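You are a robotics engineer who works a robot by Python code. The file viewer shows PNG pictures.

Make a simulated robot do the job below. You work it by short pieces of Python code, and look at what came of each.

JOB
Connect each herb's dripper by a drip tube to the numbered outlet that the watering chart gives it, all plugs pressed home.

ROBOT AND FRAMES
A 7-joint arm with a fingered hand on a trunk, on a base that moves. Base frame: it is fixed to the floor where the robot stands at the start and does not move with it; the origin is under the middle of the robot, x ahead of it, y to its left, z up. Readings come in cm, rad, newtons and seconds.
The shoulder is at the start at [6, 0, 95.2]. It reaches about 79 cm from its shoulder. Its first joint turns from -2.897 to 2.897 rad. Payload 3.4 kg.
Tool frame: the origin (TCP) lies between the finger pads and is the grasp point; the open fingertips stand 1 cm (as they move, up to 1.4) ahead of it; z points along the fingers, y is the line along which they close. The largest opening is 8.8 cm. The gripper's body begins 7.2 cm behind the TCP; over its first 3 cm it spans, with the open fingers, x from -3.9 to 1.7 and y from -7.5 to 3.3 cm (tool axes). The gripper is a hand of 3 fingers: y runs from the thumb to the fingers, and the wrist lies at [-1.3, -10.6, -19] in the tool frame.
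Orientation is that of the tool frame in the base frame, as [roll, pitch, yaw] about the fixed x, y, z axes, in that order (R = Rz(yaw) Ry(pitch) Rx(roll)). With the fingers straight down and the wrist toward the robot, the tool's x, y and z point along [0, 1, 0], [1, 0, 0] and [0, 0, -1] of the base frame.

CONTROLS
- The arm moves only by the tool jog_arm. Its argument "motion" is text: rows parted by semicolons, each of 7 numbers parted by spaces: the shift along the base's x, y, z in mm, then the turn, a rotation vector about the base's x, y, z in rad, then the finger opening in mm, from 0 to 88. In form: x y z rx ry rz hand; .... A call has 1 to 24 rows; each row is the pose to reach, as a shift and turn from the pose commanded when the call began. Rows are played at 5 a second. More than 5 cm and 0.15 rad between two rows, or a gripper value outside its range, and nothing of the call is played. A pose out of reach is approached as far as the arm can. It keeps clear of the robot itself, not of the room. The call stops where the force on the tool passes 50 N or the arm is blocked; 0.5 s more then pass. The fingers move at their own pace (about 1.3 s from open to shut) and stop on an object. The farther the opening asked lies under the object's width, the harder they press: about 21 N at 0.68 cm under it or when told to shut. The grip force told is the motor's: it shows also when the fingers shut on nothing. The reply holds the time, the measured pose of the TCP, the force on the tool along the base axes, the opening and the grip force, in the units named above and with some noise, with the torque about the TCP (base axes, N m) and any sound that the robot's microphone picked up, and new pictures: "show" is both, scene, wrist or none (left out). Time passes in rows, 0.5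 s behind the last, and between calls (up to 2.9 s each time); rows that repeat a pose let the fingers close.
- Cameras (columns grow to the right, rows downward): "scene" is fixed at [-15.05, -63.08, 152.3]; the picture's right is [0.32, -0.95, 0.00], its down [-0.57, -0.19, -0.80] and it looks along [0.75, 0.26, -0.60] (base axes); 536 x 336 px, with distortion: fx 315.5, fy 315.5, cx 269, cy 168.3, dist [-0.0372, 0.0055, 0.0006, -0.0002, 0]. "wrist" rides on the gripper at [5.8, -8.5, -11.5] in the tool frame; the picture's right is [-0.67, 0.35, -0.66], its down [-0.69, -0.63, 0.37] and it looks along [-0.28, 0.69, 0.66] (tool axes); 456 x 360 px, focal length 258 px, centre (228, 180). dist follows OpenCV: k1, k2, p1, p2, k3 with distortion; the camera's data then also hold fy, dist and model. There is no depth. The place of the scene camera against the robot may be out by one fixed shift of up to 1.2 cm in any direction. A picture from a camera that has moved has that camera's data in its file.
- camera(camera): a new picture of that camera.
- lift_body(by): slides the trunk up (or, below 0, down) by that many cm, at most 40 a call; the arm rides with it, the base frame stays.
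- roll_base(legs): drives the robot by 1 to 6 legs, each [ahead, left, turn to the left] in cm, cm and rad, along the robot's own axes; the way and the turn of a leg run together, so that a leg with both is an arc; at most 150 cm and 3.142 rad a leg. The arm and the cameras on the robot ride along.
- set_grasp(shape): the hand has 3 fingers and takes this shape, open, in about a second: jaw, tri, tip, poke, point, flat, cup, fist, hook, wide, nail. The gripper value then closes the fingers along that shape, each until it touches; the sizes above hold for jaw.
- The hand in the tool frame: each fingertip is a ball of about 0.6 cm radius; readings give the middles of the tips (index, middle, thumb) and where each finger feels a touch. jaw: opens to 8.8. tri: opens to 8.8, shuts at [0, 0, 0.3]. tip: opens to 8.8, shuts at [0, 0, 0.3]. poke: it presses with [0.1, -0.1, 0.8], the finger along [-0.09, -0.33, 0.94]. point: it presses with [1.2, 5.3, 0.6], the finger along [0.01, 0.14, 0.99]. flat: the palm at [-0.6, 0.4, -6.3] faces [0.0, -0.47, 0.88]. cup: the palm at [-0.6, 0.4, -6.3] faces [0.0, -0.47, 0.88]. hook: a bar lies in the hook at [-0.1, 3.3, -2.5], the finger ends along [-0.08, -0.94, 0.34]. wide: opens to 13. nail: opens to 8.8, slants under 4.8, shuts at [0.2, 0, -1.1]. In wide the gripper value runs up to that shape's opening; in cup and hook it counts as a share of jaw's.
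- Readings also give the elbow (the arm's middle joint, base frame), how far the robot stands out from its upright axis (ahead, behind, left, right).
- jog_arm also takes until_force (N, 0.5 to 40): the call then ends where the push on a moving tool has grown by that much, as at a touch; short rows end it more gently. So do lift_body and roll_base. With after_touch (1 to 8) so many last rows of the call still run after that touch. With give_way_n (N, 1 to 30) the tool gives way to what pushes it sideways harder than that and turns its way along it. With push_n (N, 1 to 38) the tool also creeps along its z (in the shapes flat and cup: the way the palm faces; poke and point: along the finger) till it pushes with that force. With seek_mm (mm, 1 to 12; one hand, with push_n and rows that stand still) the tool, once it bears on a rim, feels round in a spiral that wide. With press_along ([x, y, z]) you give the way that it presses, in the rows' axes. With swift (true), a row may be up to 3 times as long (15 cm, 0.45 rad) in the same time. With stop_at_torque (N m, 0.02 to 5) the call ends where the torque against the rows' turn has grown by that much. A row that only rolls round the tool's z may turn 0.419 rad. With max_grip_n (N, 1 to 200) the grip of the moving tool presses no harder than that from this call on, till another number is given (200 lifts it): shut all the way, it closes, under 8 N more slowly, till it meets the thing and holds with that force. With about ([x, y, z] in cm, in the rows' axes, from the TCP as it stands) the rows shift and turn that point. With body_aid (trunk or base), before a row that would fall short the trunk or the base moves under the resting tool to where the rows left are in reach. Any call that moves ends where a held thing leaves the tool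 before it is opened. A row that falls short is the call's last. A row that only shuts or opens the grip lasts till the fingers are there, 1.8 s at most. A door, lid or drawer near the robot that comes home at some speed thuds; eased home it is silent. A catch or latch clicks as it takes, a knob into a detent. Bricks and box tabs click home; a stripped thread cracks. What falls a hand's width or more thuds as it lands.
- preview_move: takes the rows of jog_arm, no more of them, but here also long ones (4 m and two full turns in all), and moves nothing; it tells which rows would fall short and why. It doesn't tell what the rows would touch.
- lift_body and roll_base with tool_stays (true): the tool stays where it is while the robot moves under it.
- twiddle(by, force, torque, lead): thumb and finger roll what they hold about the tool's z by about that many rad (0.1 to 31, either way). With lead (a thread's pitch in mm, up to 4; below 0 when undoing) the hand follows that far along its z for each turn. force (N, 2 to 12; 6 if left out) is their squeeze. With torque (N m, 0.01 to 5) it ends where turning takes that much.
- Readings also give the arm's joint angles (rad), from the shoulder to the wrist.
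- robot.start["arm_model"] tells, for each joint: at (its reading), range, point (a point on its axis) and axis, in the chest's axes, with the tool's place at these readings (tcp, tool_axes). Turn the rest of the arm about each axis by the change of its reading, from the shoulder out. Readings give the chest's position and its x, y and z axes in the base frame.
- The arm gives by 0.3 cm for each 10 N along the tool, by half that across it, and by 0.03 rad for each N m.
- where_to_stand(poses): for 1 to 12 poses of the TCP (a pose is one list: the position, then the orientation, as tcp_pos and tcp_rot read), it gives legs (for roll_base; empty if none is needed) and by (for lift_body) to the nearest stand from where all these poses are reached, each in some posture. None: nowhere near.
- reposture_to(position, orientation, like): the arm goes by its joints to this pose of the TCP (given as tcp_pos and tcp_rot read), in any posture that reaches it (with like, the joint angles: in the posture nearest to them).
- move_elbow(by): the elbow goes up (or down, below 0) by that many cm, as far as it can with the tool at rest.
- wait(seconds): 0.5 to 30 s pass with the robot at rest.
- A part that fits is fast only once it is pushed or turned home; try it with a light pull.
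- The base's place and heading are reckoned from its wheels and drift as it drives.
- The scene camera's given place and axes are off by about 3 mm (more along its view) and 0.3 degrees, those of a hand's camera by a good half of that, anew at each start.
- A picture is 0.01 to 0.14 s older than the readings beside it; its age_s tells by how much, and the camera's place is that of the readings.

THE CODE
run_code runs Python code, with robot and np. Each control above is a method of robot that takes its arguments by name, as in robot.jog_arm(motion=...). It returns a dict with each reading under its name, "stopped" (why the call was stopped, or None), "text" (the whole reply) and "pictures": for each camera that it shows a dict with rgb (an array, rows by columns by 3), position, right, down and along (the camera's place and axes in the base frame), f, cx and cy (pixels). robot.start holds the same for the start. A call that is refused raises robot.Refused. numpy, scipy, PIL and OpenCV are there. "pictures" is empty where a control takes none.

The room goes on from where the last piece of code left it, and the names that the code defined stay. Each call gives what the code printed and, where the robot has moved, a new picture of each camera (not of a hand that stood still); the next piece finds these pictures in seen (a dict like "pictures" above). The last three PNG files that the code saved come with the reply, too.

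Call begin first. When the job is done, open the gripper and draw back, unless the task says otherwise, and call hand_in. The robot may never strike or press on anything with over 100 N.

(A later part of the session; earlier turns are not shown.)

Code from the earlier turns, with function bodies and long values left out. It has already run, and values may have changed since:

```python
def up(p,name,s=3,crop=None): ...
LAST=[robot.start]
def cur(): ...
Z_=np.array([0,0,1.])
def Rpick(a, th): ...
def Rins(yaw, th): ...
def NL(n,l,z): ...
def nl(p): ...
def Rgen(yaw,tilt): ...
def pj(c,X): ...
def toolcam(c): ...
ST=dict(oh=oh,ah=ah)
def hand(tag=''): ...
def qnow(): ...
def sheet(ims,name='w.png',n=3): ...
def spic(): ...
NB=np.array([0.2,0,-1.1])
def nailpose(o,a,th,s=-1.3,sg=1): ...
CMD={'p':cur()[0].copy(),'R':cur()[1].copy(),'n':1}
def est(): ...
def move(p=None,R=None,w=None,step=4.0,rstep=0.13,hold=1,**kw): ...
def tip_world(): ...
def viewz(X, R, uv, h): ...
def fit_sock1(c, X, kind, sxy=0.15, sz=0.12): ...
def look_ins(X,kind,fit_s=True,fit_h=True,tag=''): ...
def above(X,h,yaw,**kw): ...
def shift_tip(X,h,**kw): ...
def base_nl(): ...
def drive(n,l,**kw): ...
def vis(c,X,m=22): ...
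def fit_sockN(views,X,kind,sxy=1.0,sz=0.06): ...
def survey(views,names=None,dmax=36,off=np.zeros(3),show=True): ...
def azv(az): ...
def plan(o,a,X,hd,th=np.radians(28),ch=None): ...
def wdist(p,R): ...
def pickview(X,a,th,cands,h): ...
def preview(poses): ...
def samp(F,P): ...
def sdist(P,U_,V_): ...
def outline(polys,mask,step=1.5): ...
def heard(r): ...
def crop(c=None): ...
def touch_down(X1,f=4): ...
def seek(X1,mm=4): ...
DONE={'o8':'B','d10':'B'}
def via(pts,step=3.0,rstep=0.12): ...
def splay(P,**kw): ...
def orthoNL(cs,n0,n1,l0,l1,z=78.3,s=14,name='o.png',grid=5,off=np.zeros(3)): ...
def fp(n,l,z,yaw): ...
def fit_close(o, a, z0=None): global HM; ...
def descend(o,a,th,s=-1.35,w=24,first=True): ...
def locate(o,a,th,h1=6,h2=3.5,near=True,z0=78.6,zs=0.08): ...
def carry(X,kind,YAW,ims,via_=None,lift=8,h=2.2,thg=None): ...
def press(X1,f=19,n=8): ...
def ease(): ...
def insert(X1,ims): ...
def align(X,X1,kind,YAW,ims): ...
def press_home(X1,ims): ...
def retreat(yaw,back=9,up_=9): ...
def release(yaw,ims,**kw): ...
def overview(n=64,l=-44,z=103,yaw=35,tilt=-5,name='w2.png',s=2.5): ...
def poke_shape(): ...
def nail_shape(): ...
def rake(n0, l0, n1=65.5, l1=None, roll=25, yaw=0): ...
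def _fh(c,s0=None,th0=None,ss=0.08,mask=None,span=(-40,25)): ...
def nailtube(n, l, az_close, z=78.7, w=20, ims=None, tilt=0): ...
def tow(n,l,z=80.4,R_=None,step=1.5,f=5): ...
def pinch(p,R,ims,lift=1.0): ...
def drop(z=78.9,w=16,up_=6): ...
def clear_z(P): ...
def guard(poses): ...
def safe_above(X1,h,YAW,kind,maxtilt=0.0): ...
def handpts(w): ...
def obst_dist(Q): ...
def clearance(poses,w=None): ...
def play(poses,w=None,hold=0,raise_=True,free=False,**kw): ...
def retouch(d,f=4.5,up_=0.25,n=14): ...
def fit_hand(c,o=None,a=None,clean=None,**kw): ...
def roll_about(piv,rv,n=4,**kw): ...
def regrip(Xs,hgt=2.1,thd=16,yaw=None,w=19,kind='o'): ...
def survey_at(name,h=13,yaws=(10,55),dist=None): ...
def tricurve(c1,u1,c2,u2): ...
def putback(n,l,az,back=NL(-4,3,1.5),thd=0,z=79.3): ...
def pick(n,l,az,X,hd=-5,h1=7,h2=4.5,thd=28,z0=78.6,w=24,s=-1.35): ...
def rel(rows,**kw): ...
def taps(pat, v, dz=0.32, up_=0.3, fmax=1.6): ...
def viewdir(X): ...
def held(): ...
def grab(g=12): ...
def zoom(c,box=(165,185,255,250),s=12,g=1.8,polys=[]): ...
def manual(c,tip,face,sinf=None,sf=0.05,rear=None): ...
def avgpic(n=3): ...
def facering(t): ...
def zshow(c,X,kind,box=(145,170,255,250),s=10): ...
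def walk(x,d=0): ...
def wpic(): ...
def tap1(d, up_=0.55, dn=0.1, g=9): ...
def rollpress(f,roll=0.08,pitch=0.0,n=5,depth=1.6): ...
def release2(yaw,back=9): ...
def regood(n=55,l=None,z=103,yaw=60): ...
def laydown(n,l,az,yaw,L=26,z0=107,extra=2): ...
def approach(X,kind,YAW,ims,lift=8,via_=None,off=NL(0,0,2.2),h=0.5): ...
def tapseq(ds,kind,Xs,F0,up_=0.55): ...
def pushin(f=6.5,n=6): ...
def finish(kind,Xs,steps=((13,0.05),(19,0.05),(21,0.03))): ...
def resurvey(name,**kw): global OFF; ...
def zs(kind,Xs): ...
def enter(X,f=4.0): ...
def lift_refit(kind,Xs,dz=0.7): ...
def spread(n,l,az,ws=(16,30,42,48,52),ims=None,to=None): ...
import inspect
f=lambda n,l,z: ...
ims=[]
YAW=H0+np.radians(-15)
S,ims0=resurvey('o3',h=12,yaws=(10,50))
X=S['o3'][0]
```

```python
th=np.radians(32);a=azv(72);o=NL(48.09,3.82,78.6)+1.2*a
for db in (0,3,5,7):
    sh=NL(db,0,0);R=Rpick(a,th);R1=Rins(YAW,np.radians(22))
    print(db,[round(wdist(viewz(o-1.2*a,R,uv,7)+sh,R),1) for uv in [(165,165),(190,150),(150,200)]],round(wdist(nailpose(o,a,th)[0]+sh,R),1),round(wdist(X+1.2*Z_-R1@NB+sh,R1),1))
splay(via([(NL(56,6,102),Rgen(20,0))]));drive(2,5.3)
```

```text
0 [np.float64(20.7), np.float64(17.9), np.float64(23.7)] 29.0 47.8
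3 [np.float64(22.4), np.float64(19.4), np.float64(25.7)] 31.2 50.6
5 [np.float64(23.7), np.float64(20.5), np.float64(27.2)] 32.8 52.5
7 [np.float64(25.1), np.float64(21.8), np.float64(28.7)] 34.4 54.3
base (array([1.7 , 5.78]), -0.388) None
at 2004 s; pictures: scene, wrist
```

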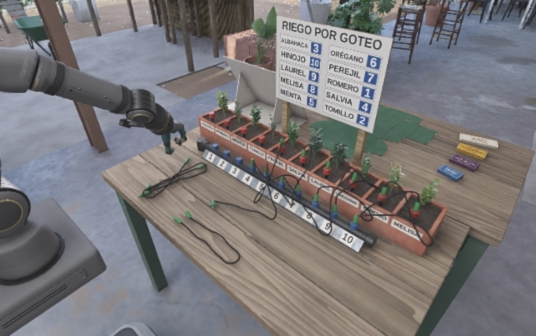

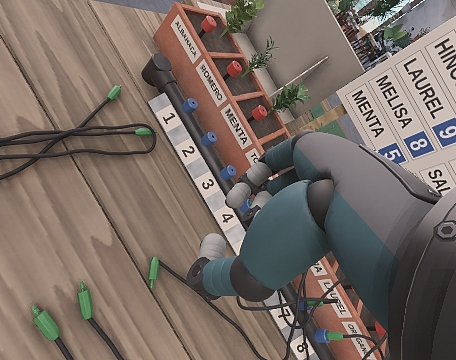

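```python
drive(4.2,5.8)
S,ims0=resurvey('o3',h=12,yaws=(10,40));X=S['o3'][0];print(nl(X));SV=dict(S)
ims=pick(48.09,3.82,72,X,hd=-15,w=19,s=-1.5,thd=32);sheet(ims)
```

```text
base (array([4.2 , 5.42]), -0.393) None
o1 2 [76.43 22.12 84.1 ] d [-0.04 -0.3   0.  ] e 0.052 r 1.07
o2 2 [76.31 15.1  84.1 ] d [-0.04 -0.31  0.  ] e 0.054 r 1.07
o3 2 [76.17  8.05 84.1 ] d [-0.06 -0.34  0.  ] e 0.058 r 1.07
d3 2 [85.89 14.93 90.36] d [-0.09 -0.59  0.01] e 0.027 r 1.20
o4 1 [76.01  1.06 84.1 ] d [-0.1  -0.32  0.  ] e 0.049 r 1.06
o5 1 [75.87 -5.99 84.1 ] d [-0.13 -0.36  0.  ] e 0.058 r 1.07
OFF [-0.06 -0.38  0.  ]
[76.17  8.05 84.1 ]
plan 0.19058279070309234 [ 0.76  0.8   0.38  2.32 -0.6  -0.61  0.55] (np.float64(0.25), np.float64(0.19), array([-0.04,  1.26, -0.18,  1.2 , -0.73, -0.75, -0.7 ]))
now [-0.06  0.9  -0.28  1.16 -2.24 -0.62  1.68]
plug [48.55  4.93 78.55] az 71 pitch -0.01 e 0.025
Traceback (most recent call last):
  File "code95", line 15, in descend
    move(p+[0,0,0.7],R,step=1.0,hold=1,until_force=5)
    ~~~~^^^^^^^^^^^^^^^^^^^^^^^^^^^^^^^^^^^^^^^^^^^^^
  File "code57", line 37, in move
    return play(line(p,R,step,rstep),w,hold,**kw)
  File "code134", line 29, in play
    return _play0(poses,w,hold,raise_,**kw)
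  File "code57", line 29, in play
    if r['stopped'] and raise_: raise Halt(r['stopped'])
                                ^^^^^^^^^^^^^^^^^^^^^^^^
Halt: stopped in row 3: the force on the tool changed by as much as was asked; the commanded pose now lies on the row's line, as far along as the tool got
at 2017 s; pictures: scene, wrist
```

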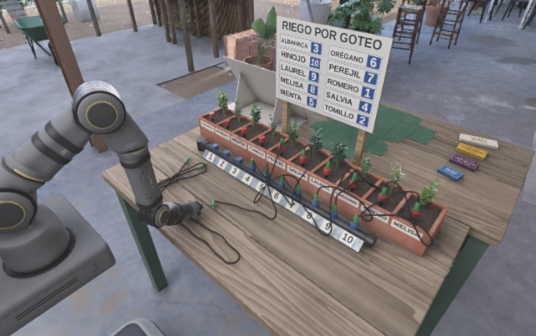

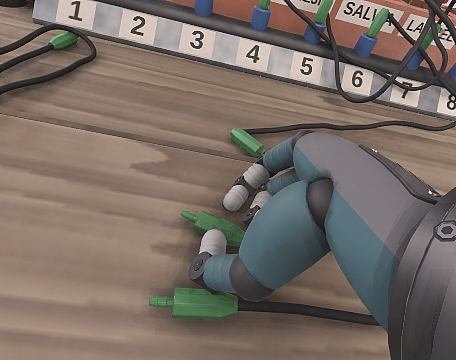

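```python
hand();print(LAST[0]['wrist_force'],LAST[0]['moment']);r=rel([0*Z_]*2);hand();p,R=cur();print(nl(p+R@NB),[nl(p+R@np.array(t)) for t in r['fingertips']])
up(wpic(),'w.png',5,(130,140,330,340))
```

```text
z 78.53 w 1.82 g 0.1 tips [[0.2, 1.45, -1.0], [-0.81, -0.31, -4.04], [0.15, -1.62, -1.17]] touch None mF None
[-0.6, 0.6, 0.1] [0.01, 0.0, 0.0]
 z 78.55 w 1.82 g 0.0 tips [[0.2, 1.45, -1.0], [-0.81, -0.31, -4.04], [0.15, -1.62, -1.17]] touch None mF [0.05, -0.28, 0.18]
[48.13  3.43 79.59] [array([49.51,  3.01, 79.51]), array([47.04,  1.26, 81.55]), array([46.57,  3.89, 79.62])]
at 2017 s; pictures: scene, wrist, w.png
```

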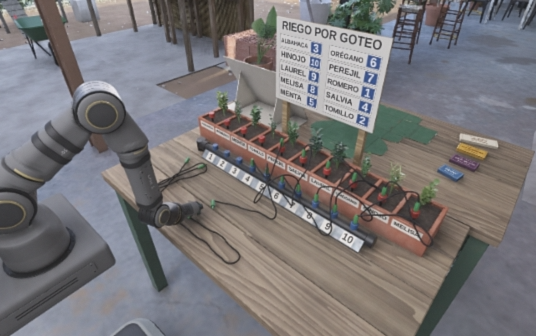

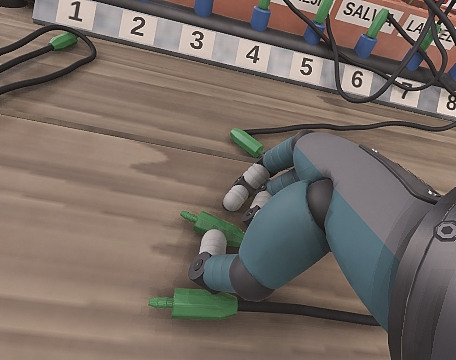

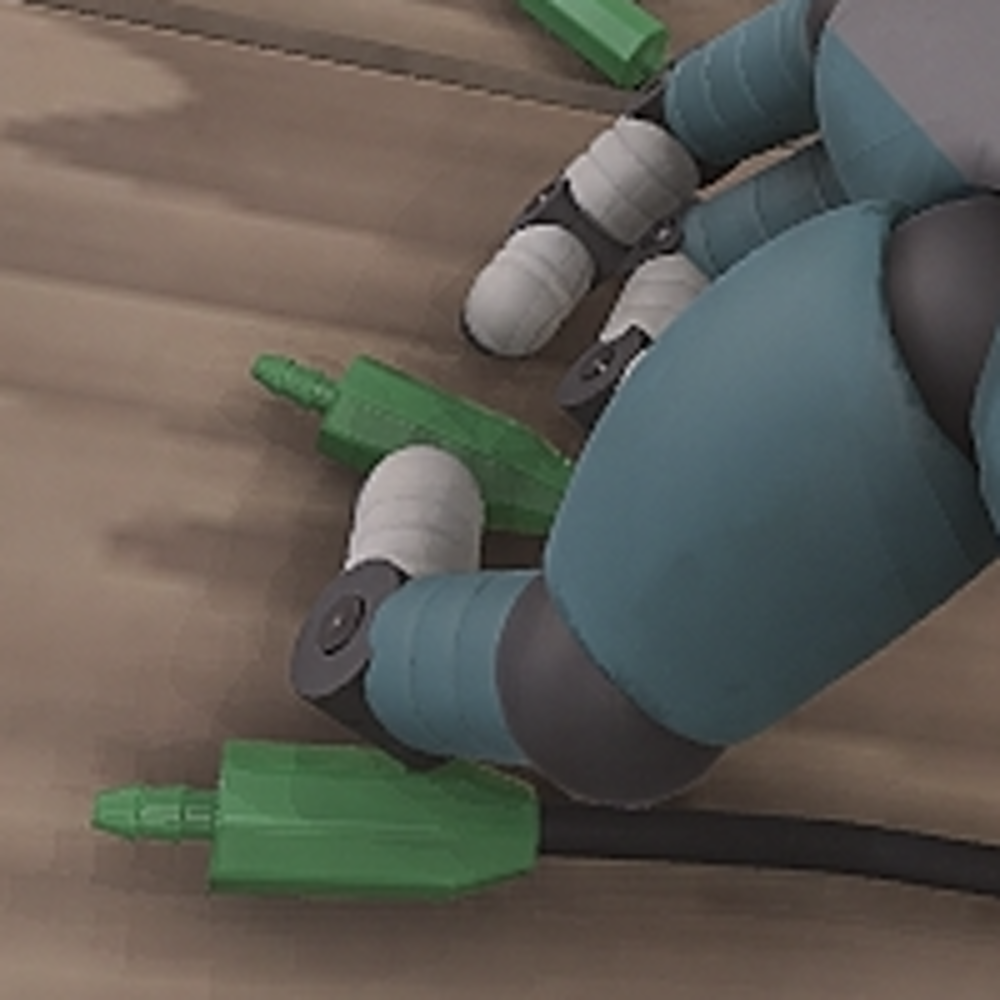

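```python
o,a=ST['oa'];th=np.radians(32)
r=descend(o,a,th,s=-1.5,w=19,first=False);rel([0*Z_]*2);hand();up(wpic(),'w.png',5,(130,140,330,340))
```

```text
close fit d [-0.   -0.05  0.  ] e 0.019
down: tips z 78.68 touch [[-0.12, 1.22, -0.45], None, [-0.26, -1.81, -0.52]] F [0.3, 0.7, 1.2] True
 z 77.65 w 1.97 g 0.0 tips [[0.25, 1.66, -1.0], [-0.81, -0.31, -4.04], [0.26, -1.7, -1.17]] touch [[-0.15, 1.23, -0.48], None, [-0.18, -1.88, -0.47]] mF [0.4, -0.38, 1.35]
at 2022 s; pictures: scene, wrist, w.png
```

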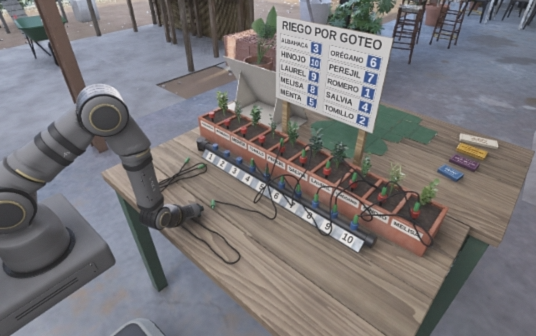

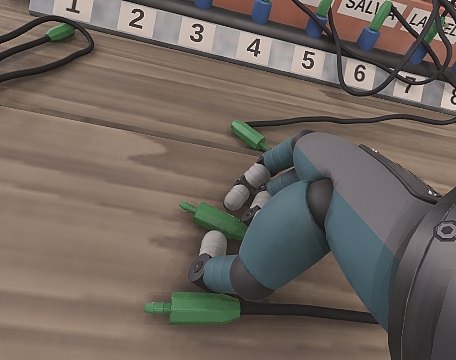

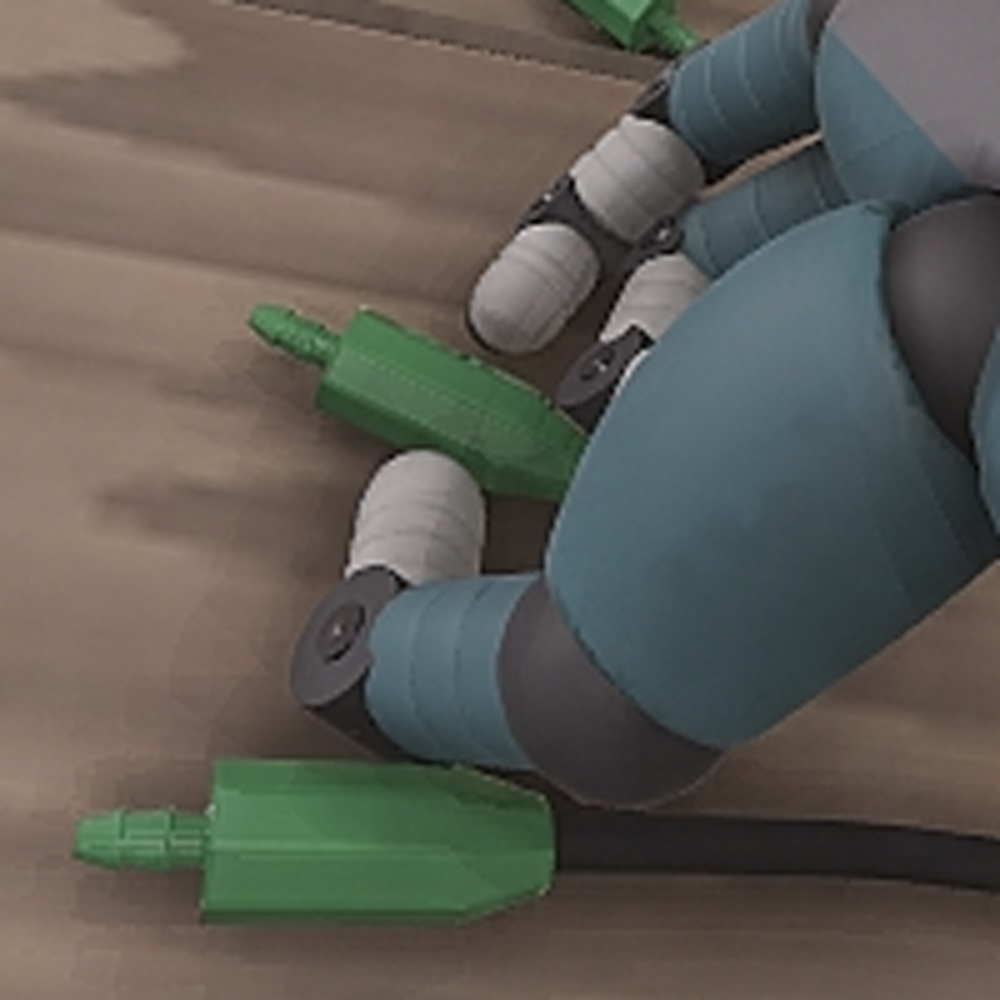

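```python
ims=[grab()]
X2=approach(X,'o',YAW,ims)
v=viewdir(X);u=np.cross(Z_,v);sheet(ims,'w2.png');sheet([zshow(avgpic(2),X2,'o')]);print(nl(wpic()['position']))
```

```text
shut w 0.75 g 5.0 [[0.36, 0.38, -1.03], None, [0.15, -1.0, -1.01]]
lift th 32.6 ay 0.06 e 0.158 off -0.01 s -1.53 w 0.68 g 5.7 tip px [179.94 201.01]
 t2030 th 31.9 ay 0.03 e 0.428 s -1.53| dsock [ 0.03 -0.05  0.02] 0.02 | tip-sock [-0.01  0.06  2.22] tilt [-0.02 -0.03] w 0.52 g 5.5
 t2032 th 34.7 ay 0.06 e 0.460 s -1.52| dsock [-0.03  0.02 -0.03] 0.02 | tip-sock [0.17 0.02 0.53] tilt [0.05 0.02] w 0.51 g 5.5
 z 86.96 w 0.51 g 5.5 tips [[0.23, 0.85, -0.99], [-0.7, -0.28, -4.79], [0.17, -1.32, -1.16]] touch [[0.34, 0.33, -1.05], None, [0.23, -0.75, -1.17]] mF [-0.27, 0.14, -0.1]
[62.33  3.06 88.54]
at 2033 s; pictures: scene, wrist, w2.png, w.png
```

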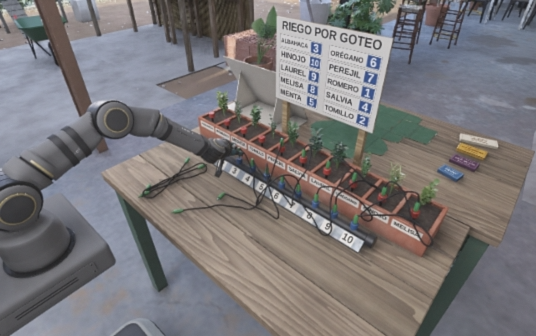

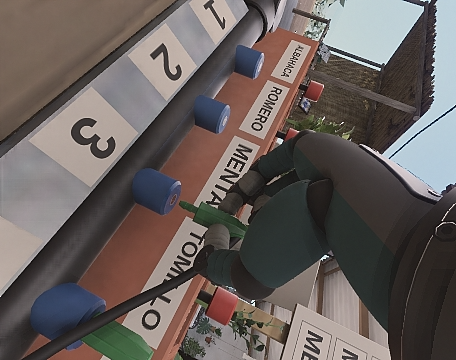

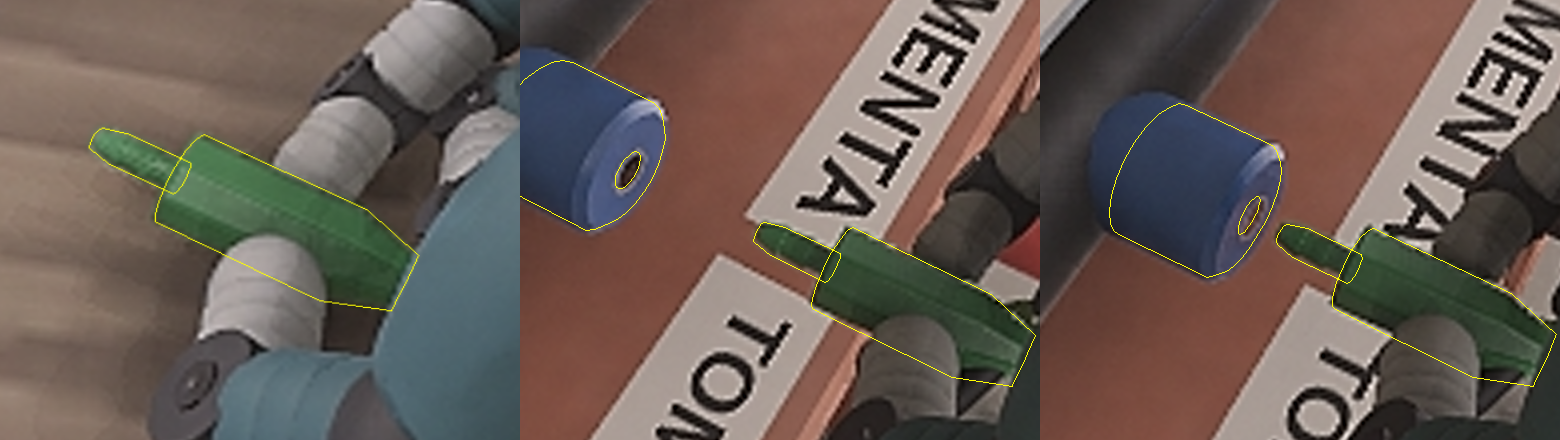

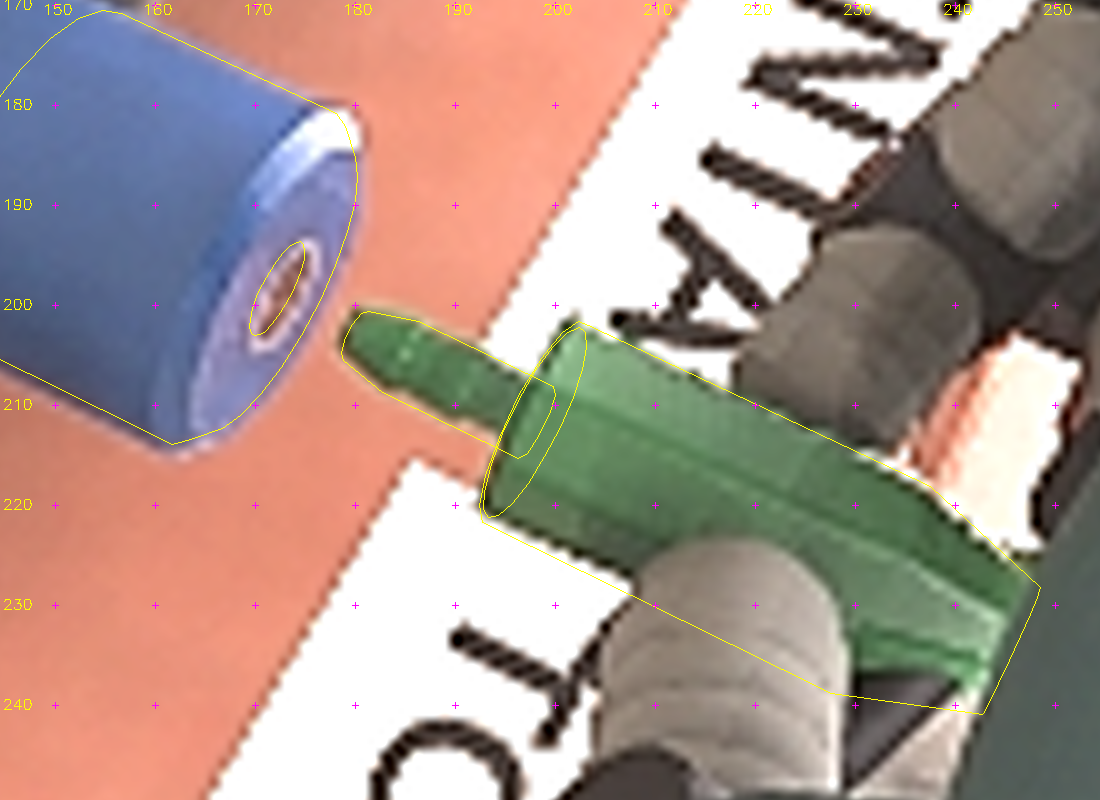

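```python
def look2(kind,X2):
    c=avgpic(2);q=pj(toolcam(c),ST['oh']+0.5*ST['ah'])[0].astype(int);box=(q[0]-32,q[1]-28,q[0]+33,q[1]+27)
    sheet([zshow(c,X2,kind,box=box,s=10),zoom(c,box,10,1.5)],n=2);return c
def tapto(d,U=0.3,dn=0.2):
    U_=U*Z_;rel([U_,U_+d,U_+d]);r=rel([-U_*0.5,-U_,-U_-dn*0.6*Z_]+[-U_-dn*Z_]*4);F=np.array(r['mean force']);print('F(v,u,z) %.1f %.1f %.1f'%(F@v,F@u,F[2]));hand()
dep=touch_down(X2-0.05*v+0.02*u,1.5);rel([0*Z_]*2);hand();c=look2('o',X2)
```

```text
touch: depth -0.10 F [0.3, 0.2, 0.6] g 5.6 stopped in row 10: the force on the tool changed b []
 z 86.50 w 0.51 g 5.6 tips [[0.23, 0.85, -0.99], [-0.7, -0.28, -4.79], [0.17, -1.32, -1.16]] touch [[0.28, 0.41, -1.0], None, [0.25, -0.77, -1.03]] mF [0.28, 0.42, 0.48]
at 2036 s; pictures: scene, wrist, w.png
```

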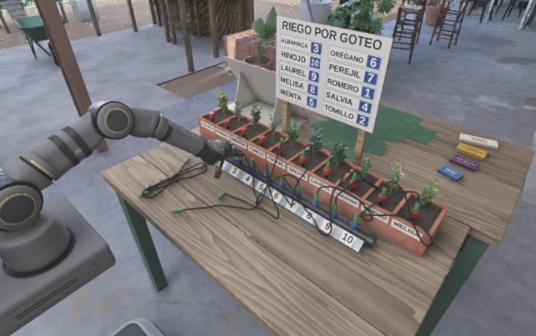

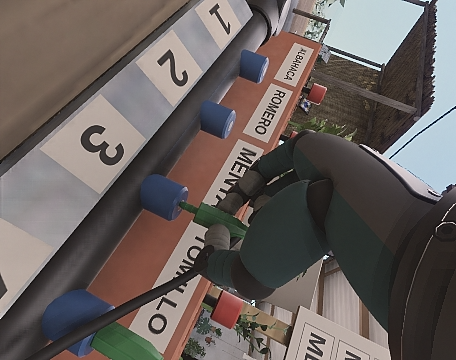

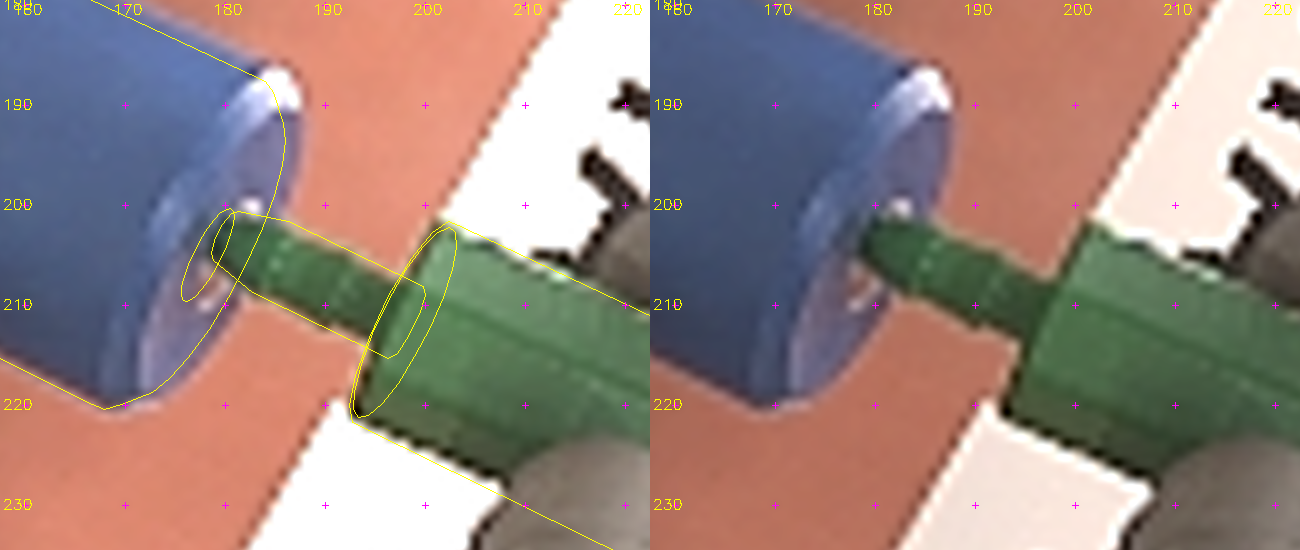

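```python
tapto(0.3*v-0.08*u);c=look2('o',X2)
```

```text
F(v,u,z) 0.6 0.0 1.7
 z 86.11 w 0.56 g 5.5 tips [[0.23, 0.85, -0.99], [-0.72, -0.18, -4.84], [0.15, -1.16, -1.15]] touch [[0.2, 0.36, -0.99], None, [0.2, -0.76, -1.04]] mF [0.64, -0.02, 1.71]
at 2039 s; pictures: scene, wrist, w.png
```

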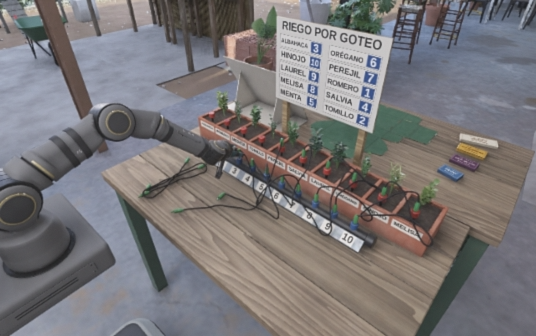

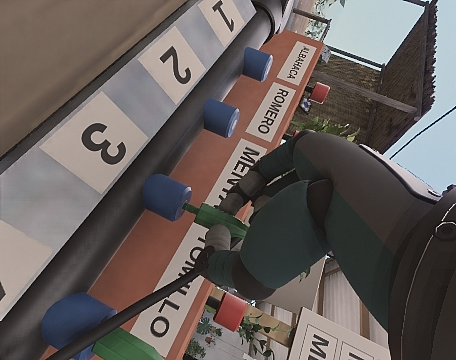

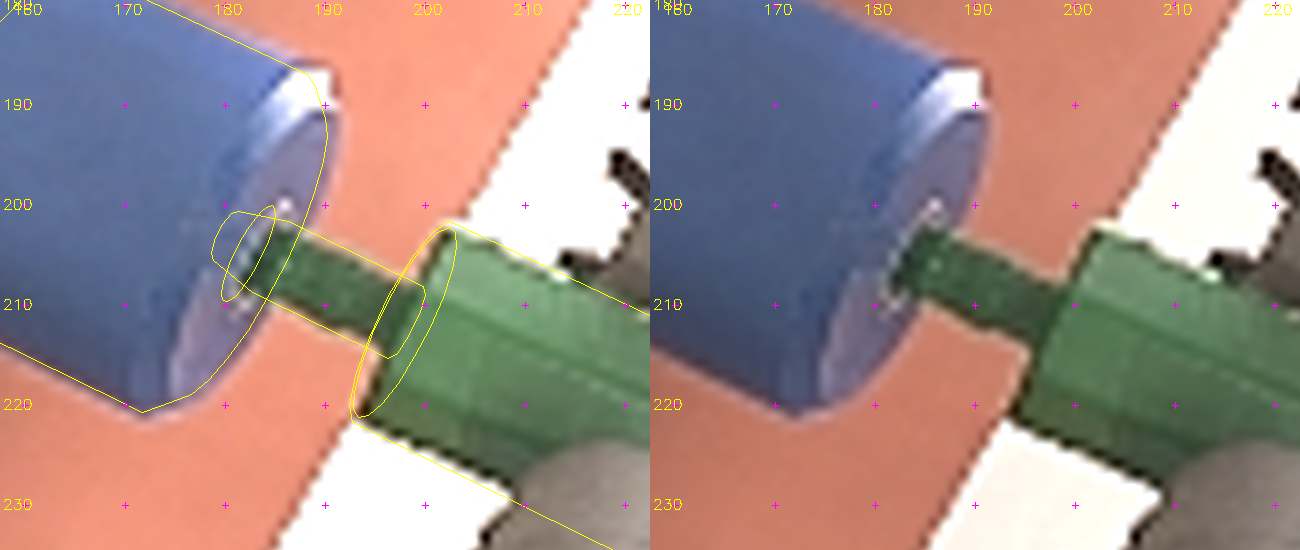

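```python
rel([0*Z_]*2,max_grip_n=13)
ok=rollpress(6,0.03,pitch=-0.12,depth=2.4,n=6);c=look2('o',X2)
```

```text
rollpress dz -0.12 F(h,y,z) -0.1 0.2 4.0 [] None
 z 85.99 w 0.44 g 20.6 tips [[0.26, 0.69, -0.99], [-0.72, -0.16, -4.89], [0.11, -1.06, -1.17]] touch [[0.31, 0.44, -1.0], None, [0.22, -0.6, -1.04]] mF [0.05, 0.17, 3.99]
at 2041 s; pictures: scene, wrist, w.png
```

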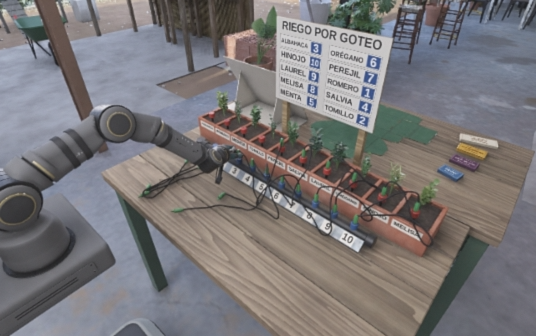

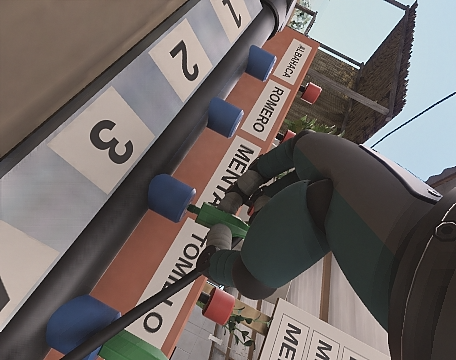

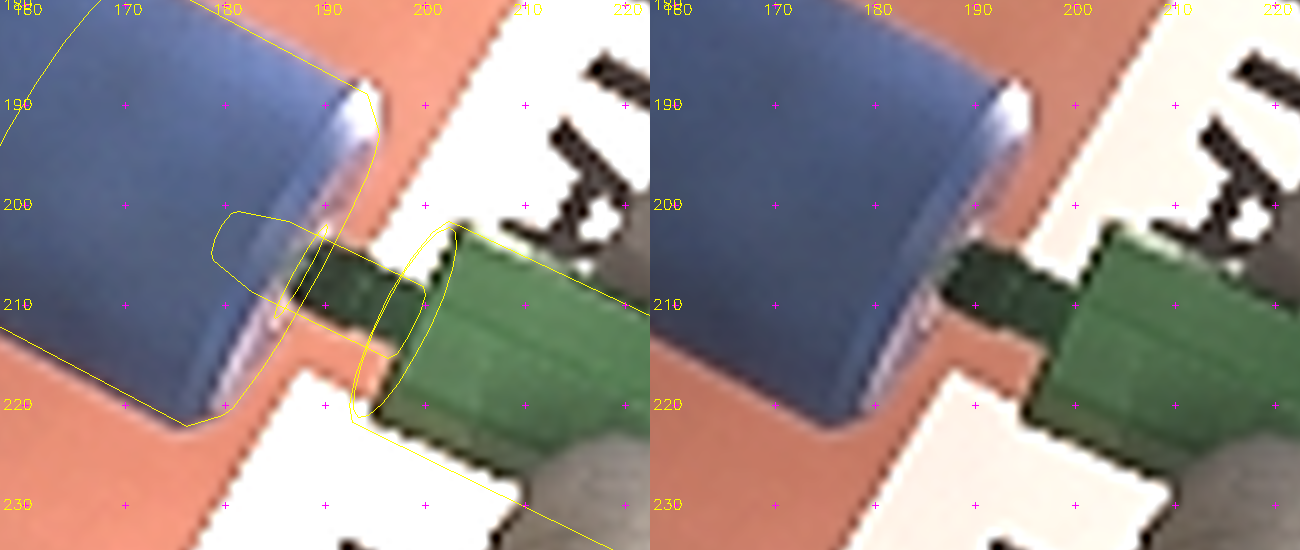

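```python
ok=finish('o',X2);print(ok);c=look2('o',X2)
```

```text
rollpress dz -0.22 F(h,y,z) -0.2 0.1 11.5 [] None
 z 85.77 w 0.45 g 20.7 tips [[0.26, 0.69, -0.99], [-0.72, -0.16, -4.89], [-0.12, -1.05, -1.17]] touch [[0.16, 0.35, -0.86], None, [0.11, -0.71, -0.99]] mF [-0.07, 0.22, 11.5]
rollpress dz -0.61 F(h,y,z) 0.7 0.9 11.9 ['heard: snap'] None
 z 85.16 w 0.51 g 20.5 tips [[0.3, 0.73, -1.11], [-0.72, -0.16, -4.89], [-0.17, -1.13, -1.19]] touch [[0.29, 0.43, -1.01], None, [-0.03, -0.69, -1.09]] mF [1.13, 0.24, 11.88]
press: depth 1.35 [ 0.   -0.01 -0.03] F [-0.23, -0.59, 15.72] g 21.5  []
True
at 2046 s; pictures: scene, wrist, w.png
```

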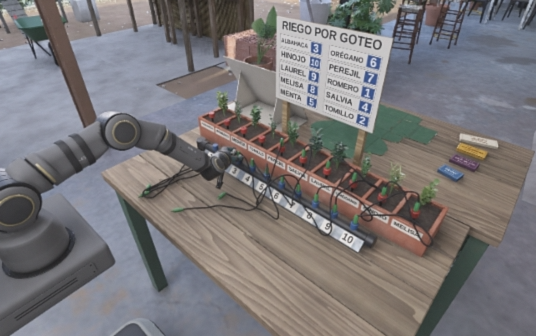

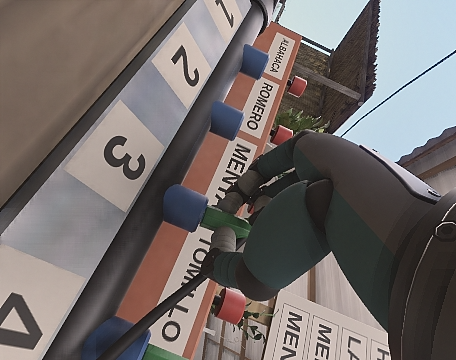

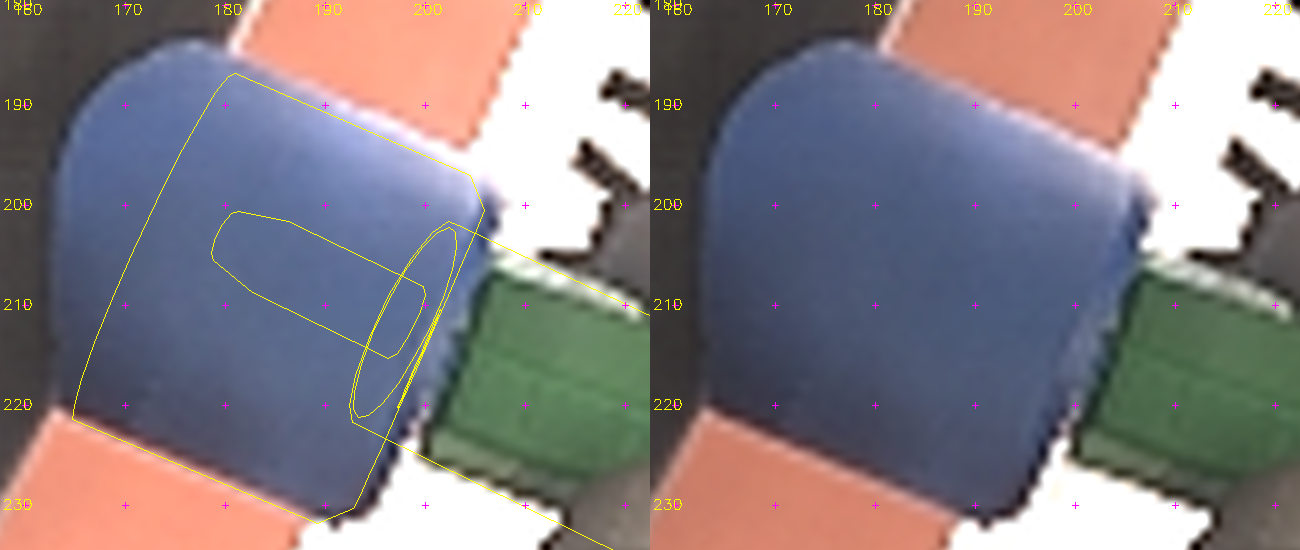

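```python
def letgo(name,Xs,YAW,back=6):
    rel([0.3*Z_,0.6*Z_,0.6*Z_]);pm,Rm=cur();CMD.update(p=pm.copy(),R=Rm.copy(),n=1)
    im=release2(YAW,back=back);DONE[name]=Xs;return im
im=letgo('o3',X2,YAW);s=spic();up(s,'s.png',4,(130,110,400,270));up(wpic(),'w.png',2.5)
```

```text
open 2.21 [None, [-0.94, 0.08, -2.0], None] [-0.61, 0.57, 0.88] []
retreat F [-0.16, -0.17, -0.12] []
at 2055 s; pictures: scene, wrist, s.png, w.png
```

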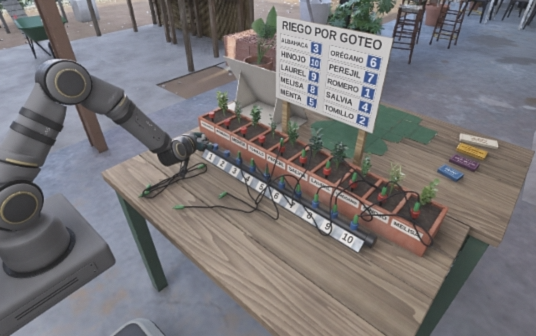

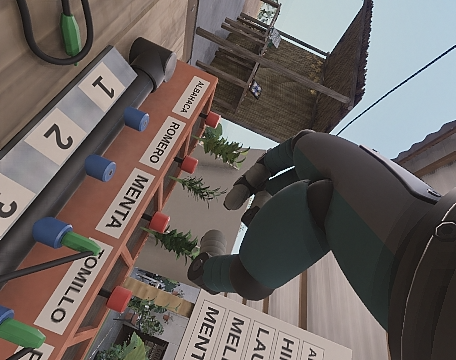

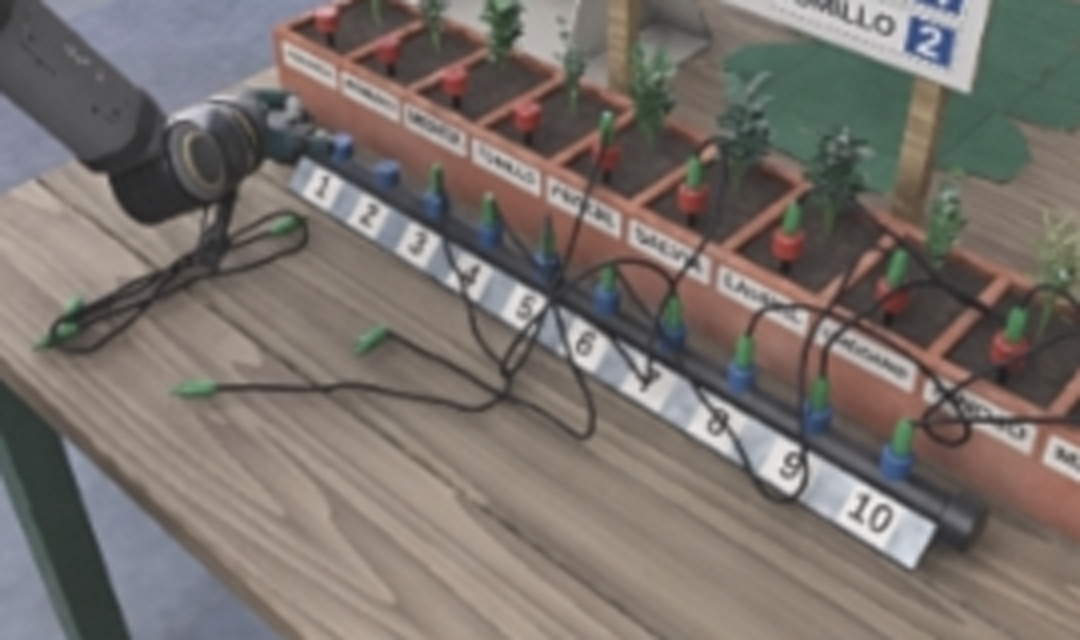

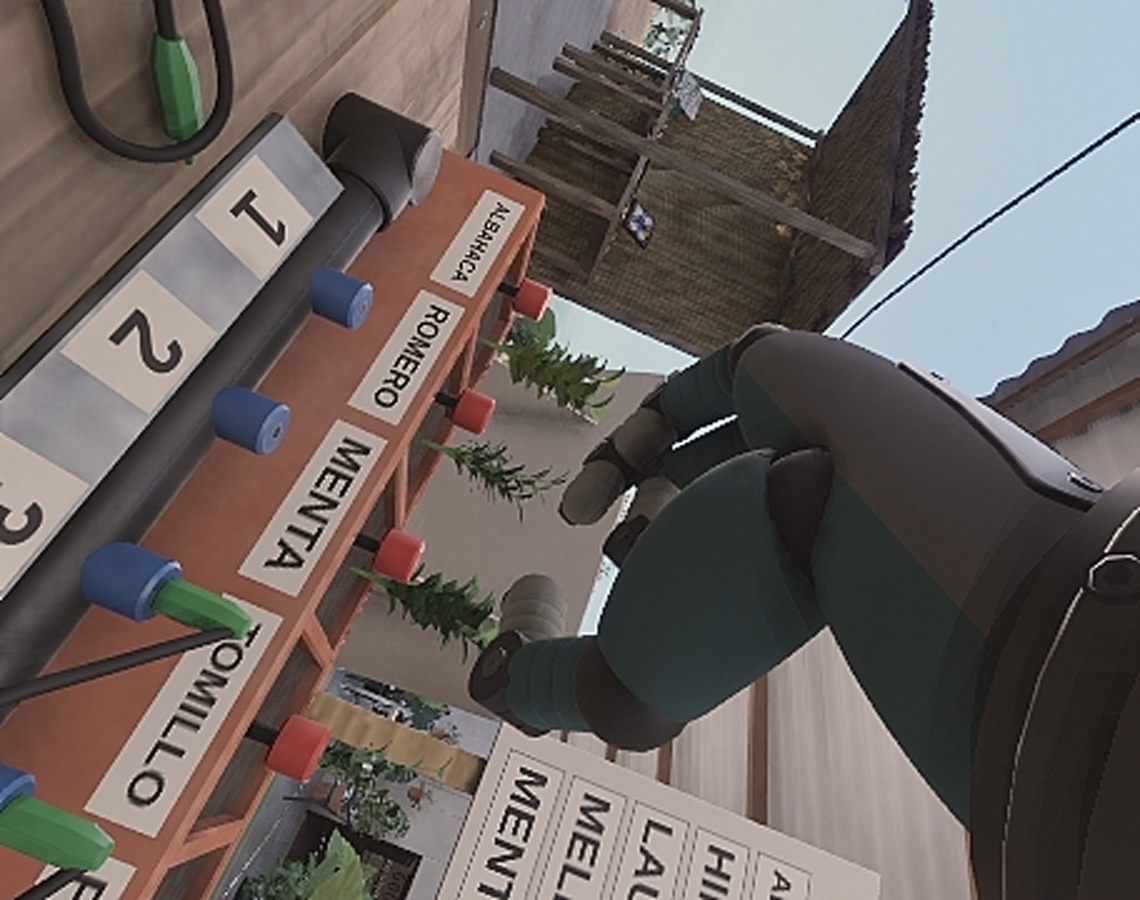

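```python
move(est()[0]+[0,0,5]);c1=overview(58,-6,102,yaw=35,s=2.5,name='w2.png');c2=overview(55,14,102,yaw=35,s=2.5,name='w.png');c3=overview(50,16,102,yaw=55,s=2.5,name='w.png')
orthoNL([c1,c2,c3],36,80,-25,48,z=78.3,s=17,name='o.png');print(qnow())
```

```text
[66.64 28.86 78.65] az 34 165 len 4.1
[67.57 21.15 78.65] az -11 161 len 3.1
[61.87  2.42 78.65] az -174 265 len 4.3
[66.53 28.87 78.65] az 32 147 len 4.0
[67.52 21.2  78.65] az -12 144 len 3.2
[61.79  2.48 78.65] az -177 288 len 4.3
[48.29  8.83 78.65] az -48 534 len 3.2
[46.96 25.96 78.65] az 39 252 len 3.7
[42.78 23.95 78.65] az 180 152 len 2.0
[66.48 28.92 78.65] az 32 99 len 4.0
[44.68 23.5  78.65] az -2 222 len 2.2
[67.54 21.24 78.65] az -11 123 len 3.5
[48.06  9.01 78.65] az 136 547 len 4.3
[-0.44  0.13 -0.4   2.08 -2.25 -0.65  1.57]
at 2062 s; pictures: scene, wrist, w2.png, w.png, o.png
```

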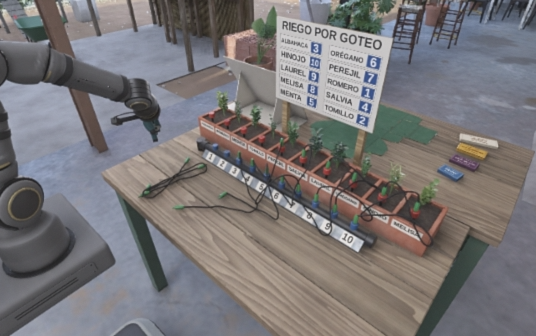

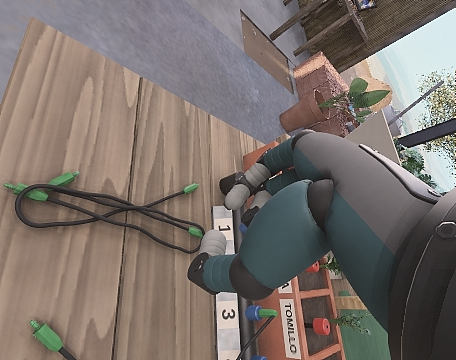

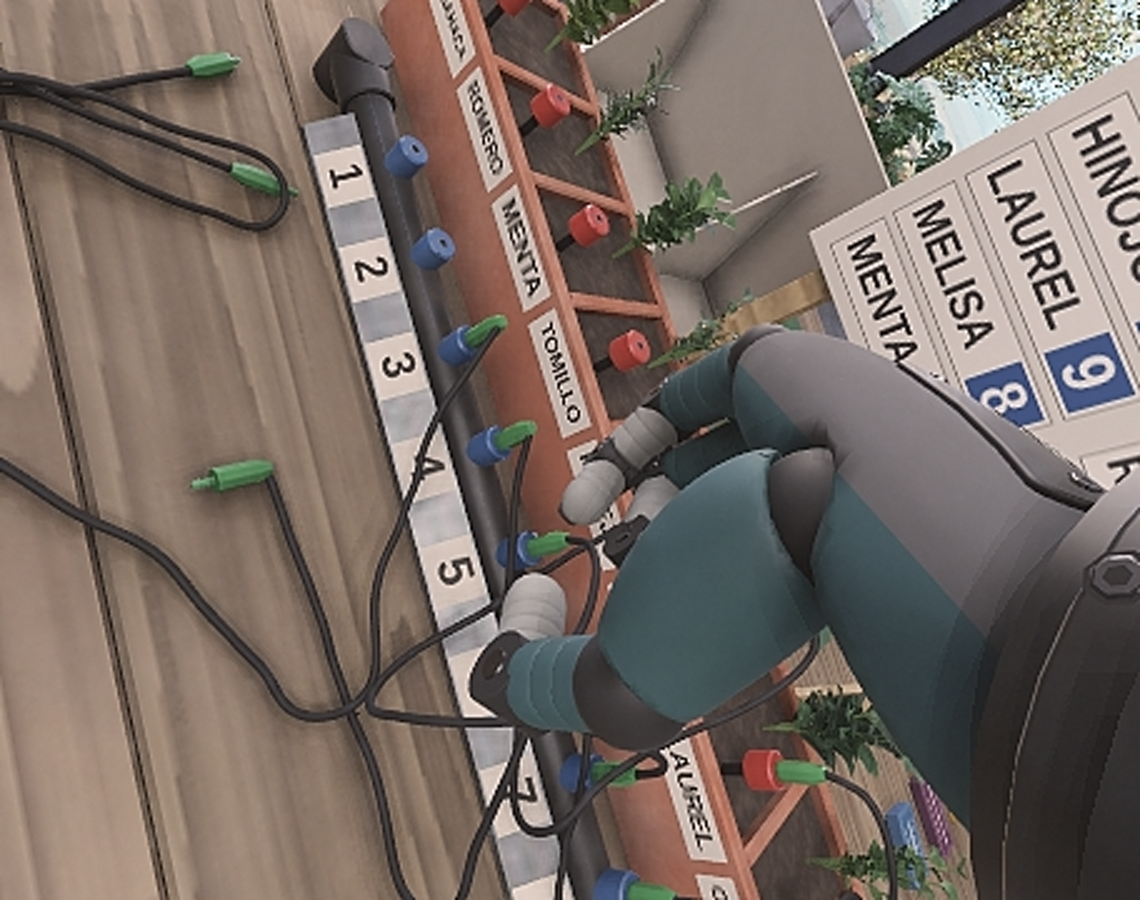

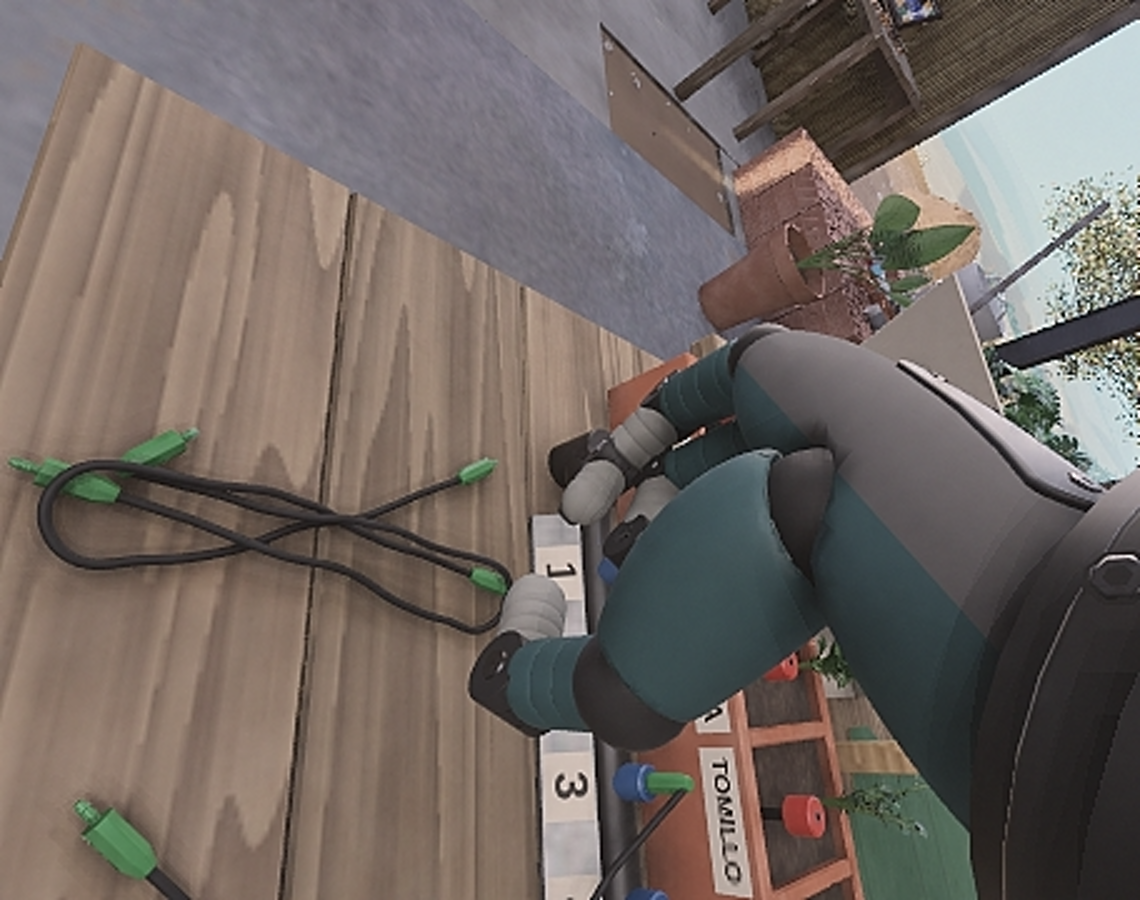

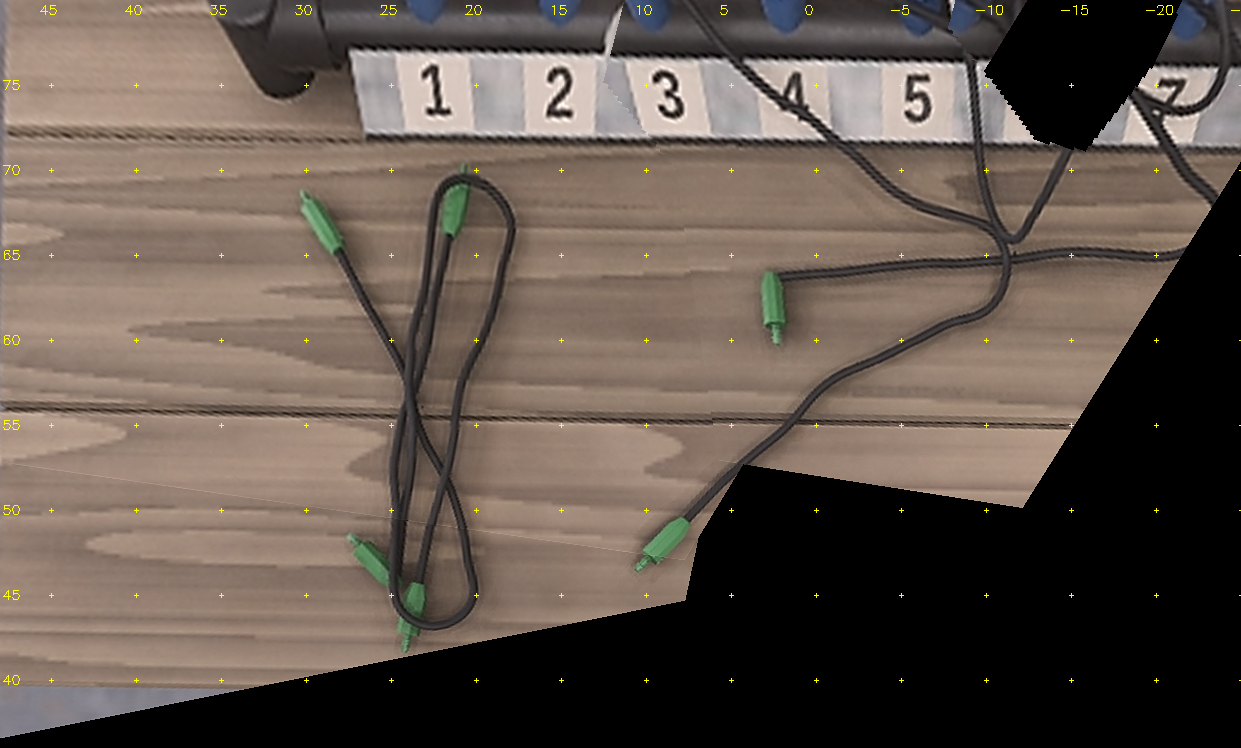

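```python
splay(via([(NL(56,10,103),Rgen(40,0))]));drive(7,18)
c=overview(62,12,98,yaw=50,s=2.5,name='w2.png');orthoNL([c],55,75,8,35,z=78.4,s=30,name='o.png')
```

```text
base (array([ 7.06, 17.86]), -0.394) None
[66.71 29.02 78.65] az 34 188 len 4.1
[67.66 21.29 78.65] az -13 198 len 3.2
[62.71  2.81 78.65] az 171 248 len 3.2
at 2067 s; pictures: scene, wrist, w2.png, o.png
```

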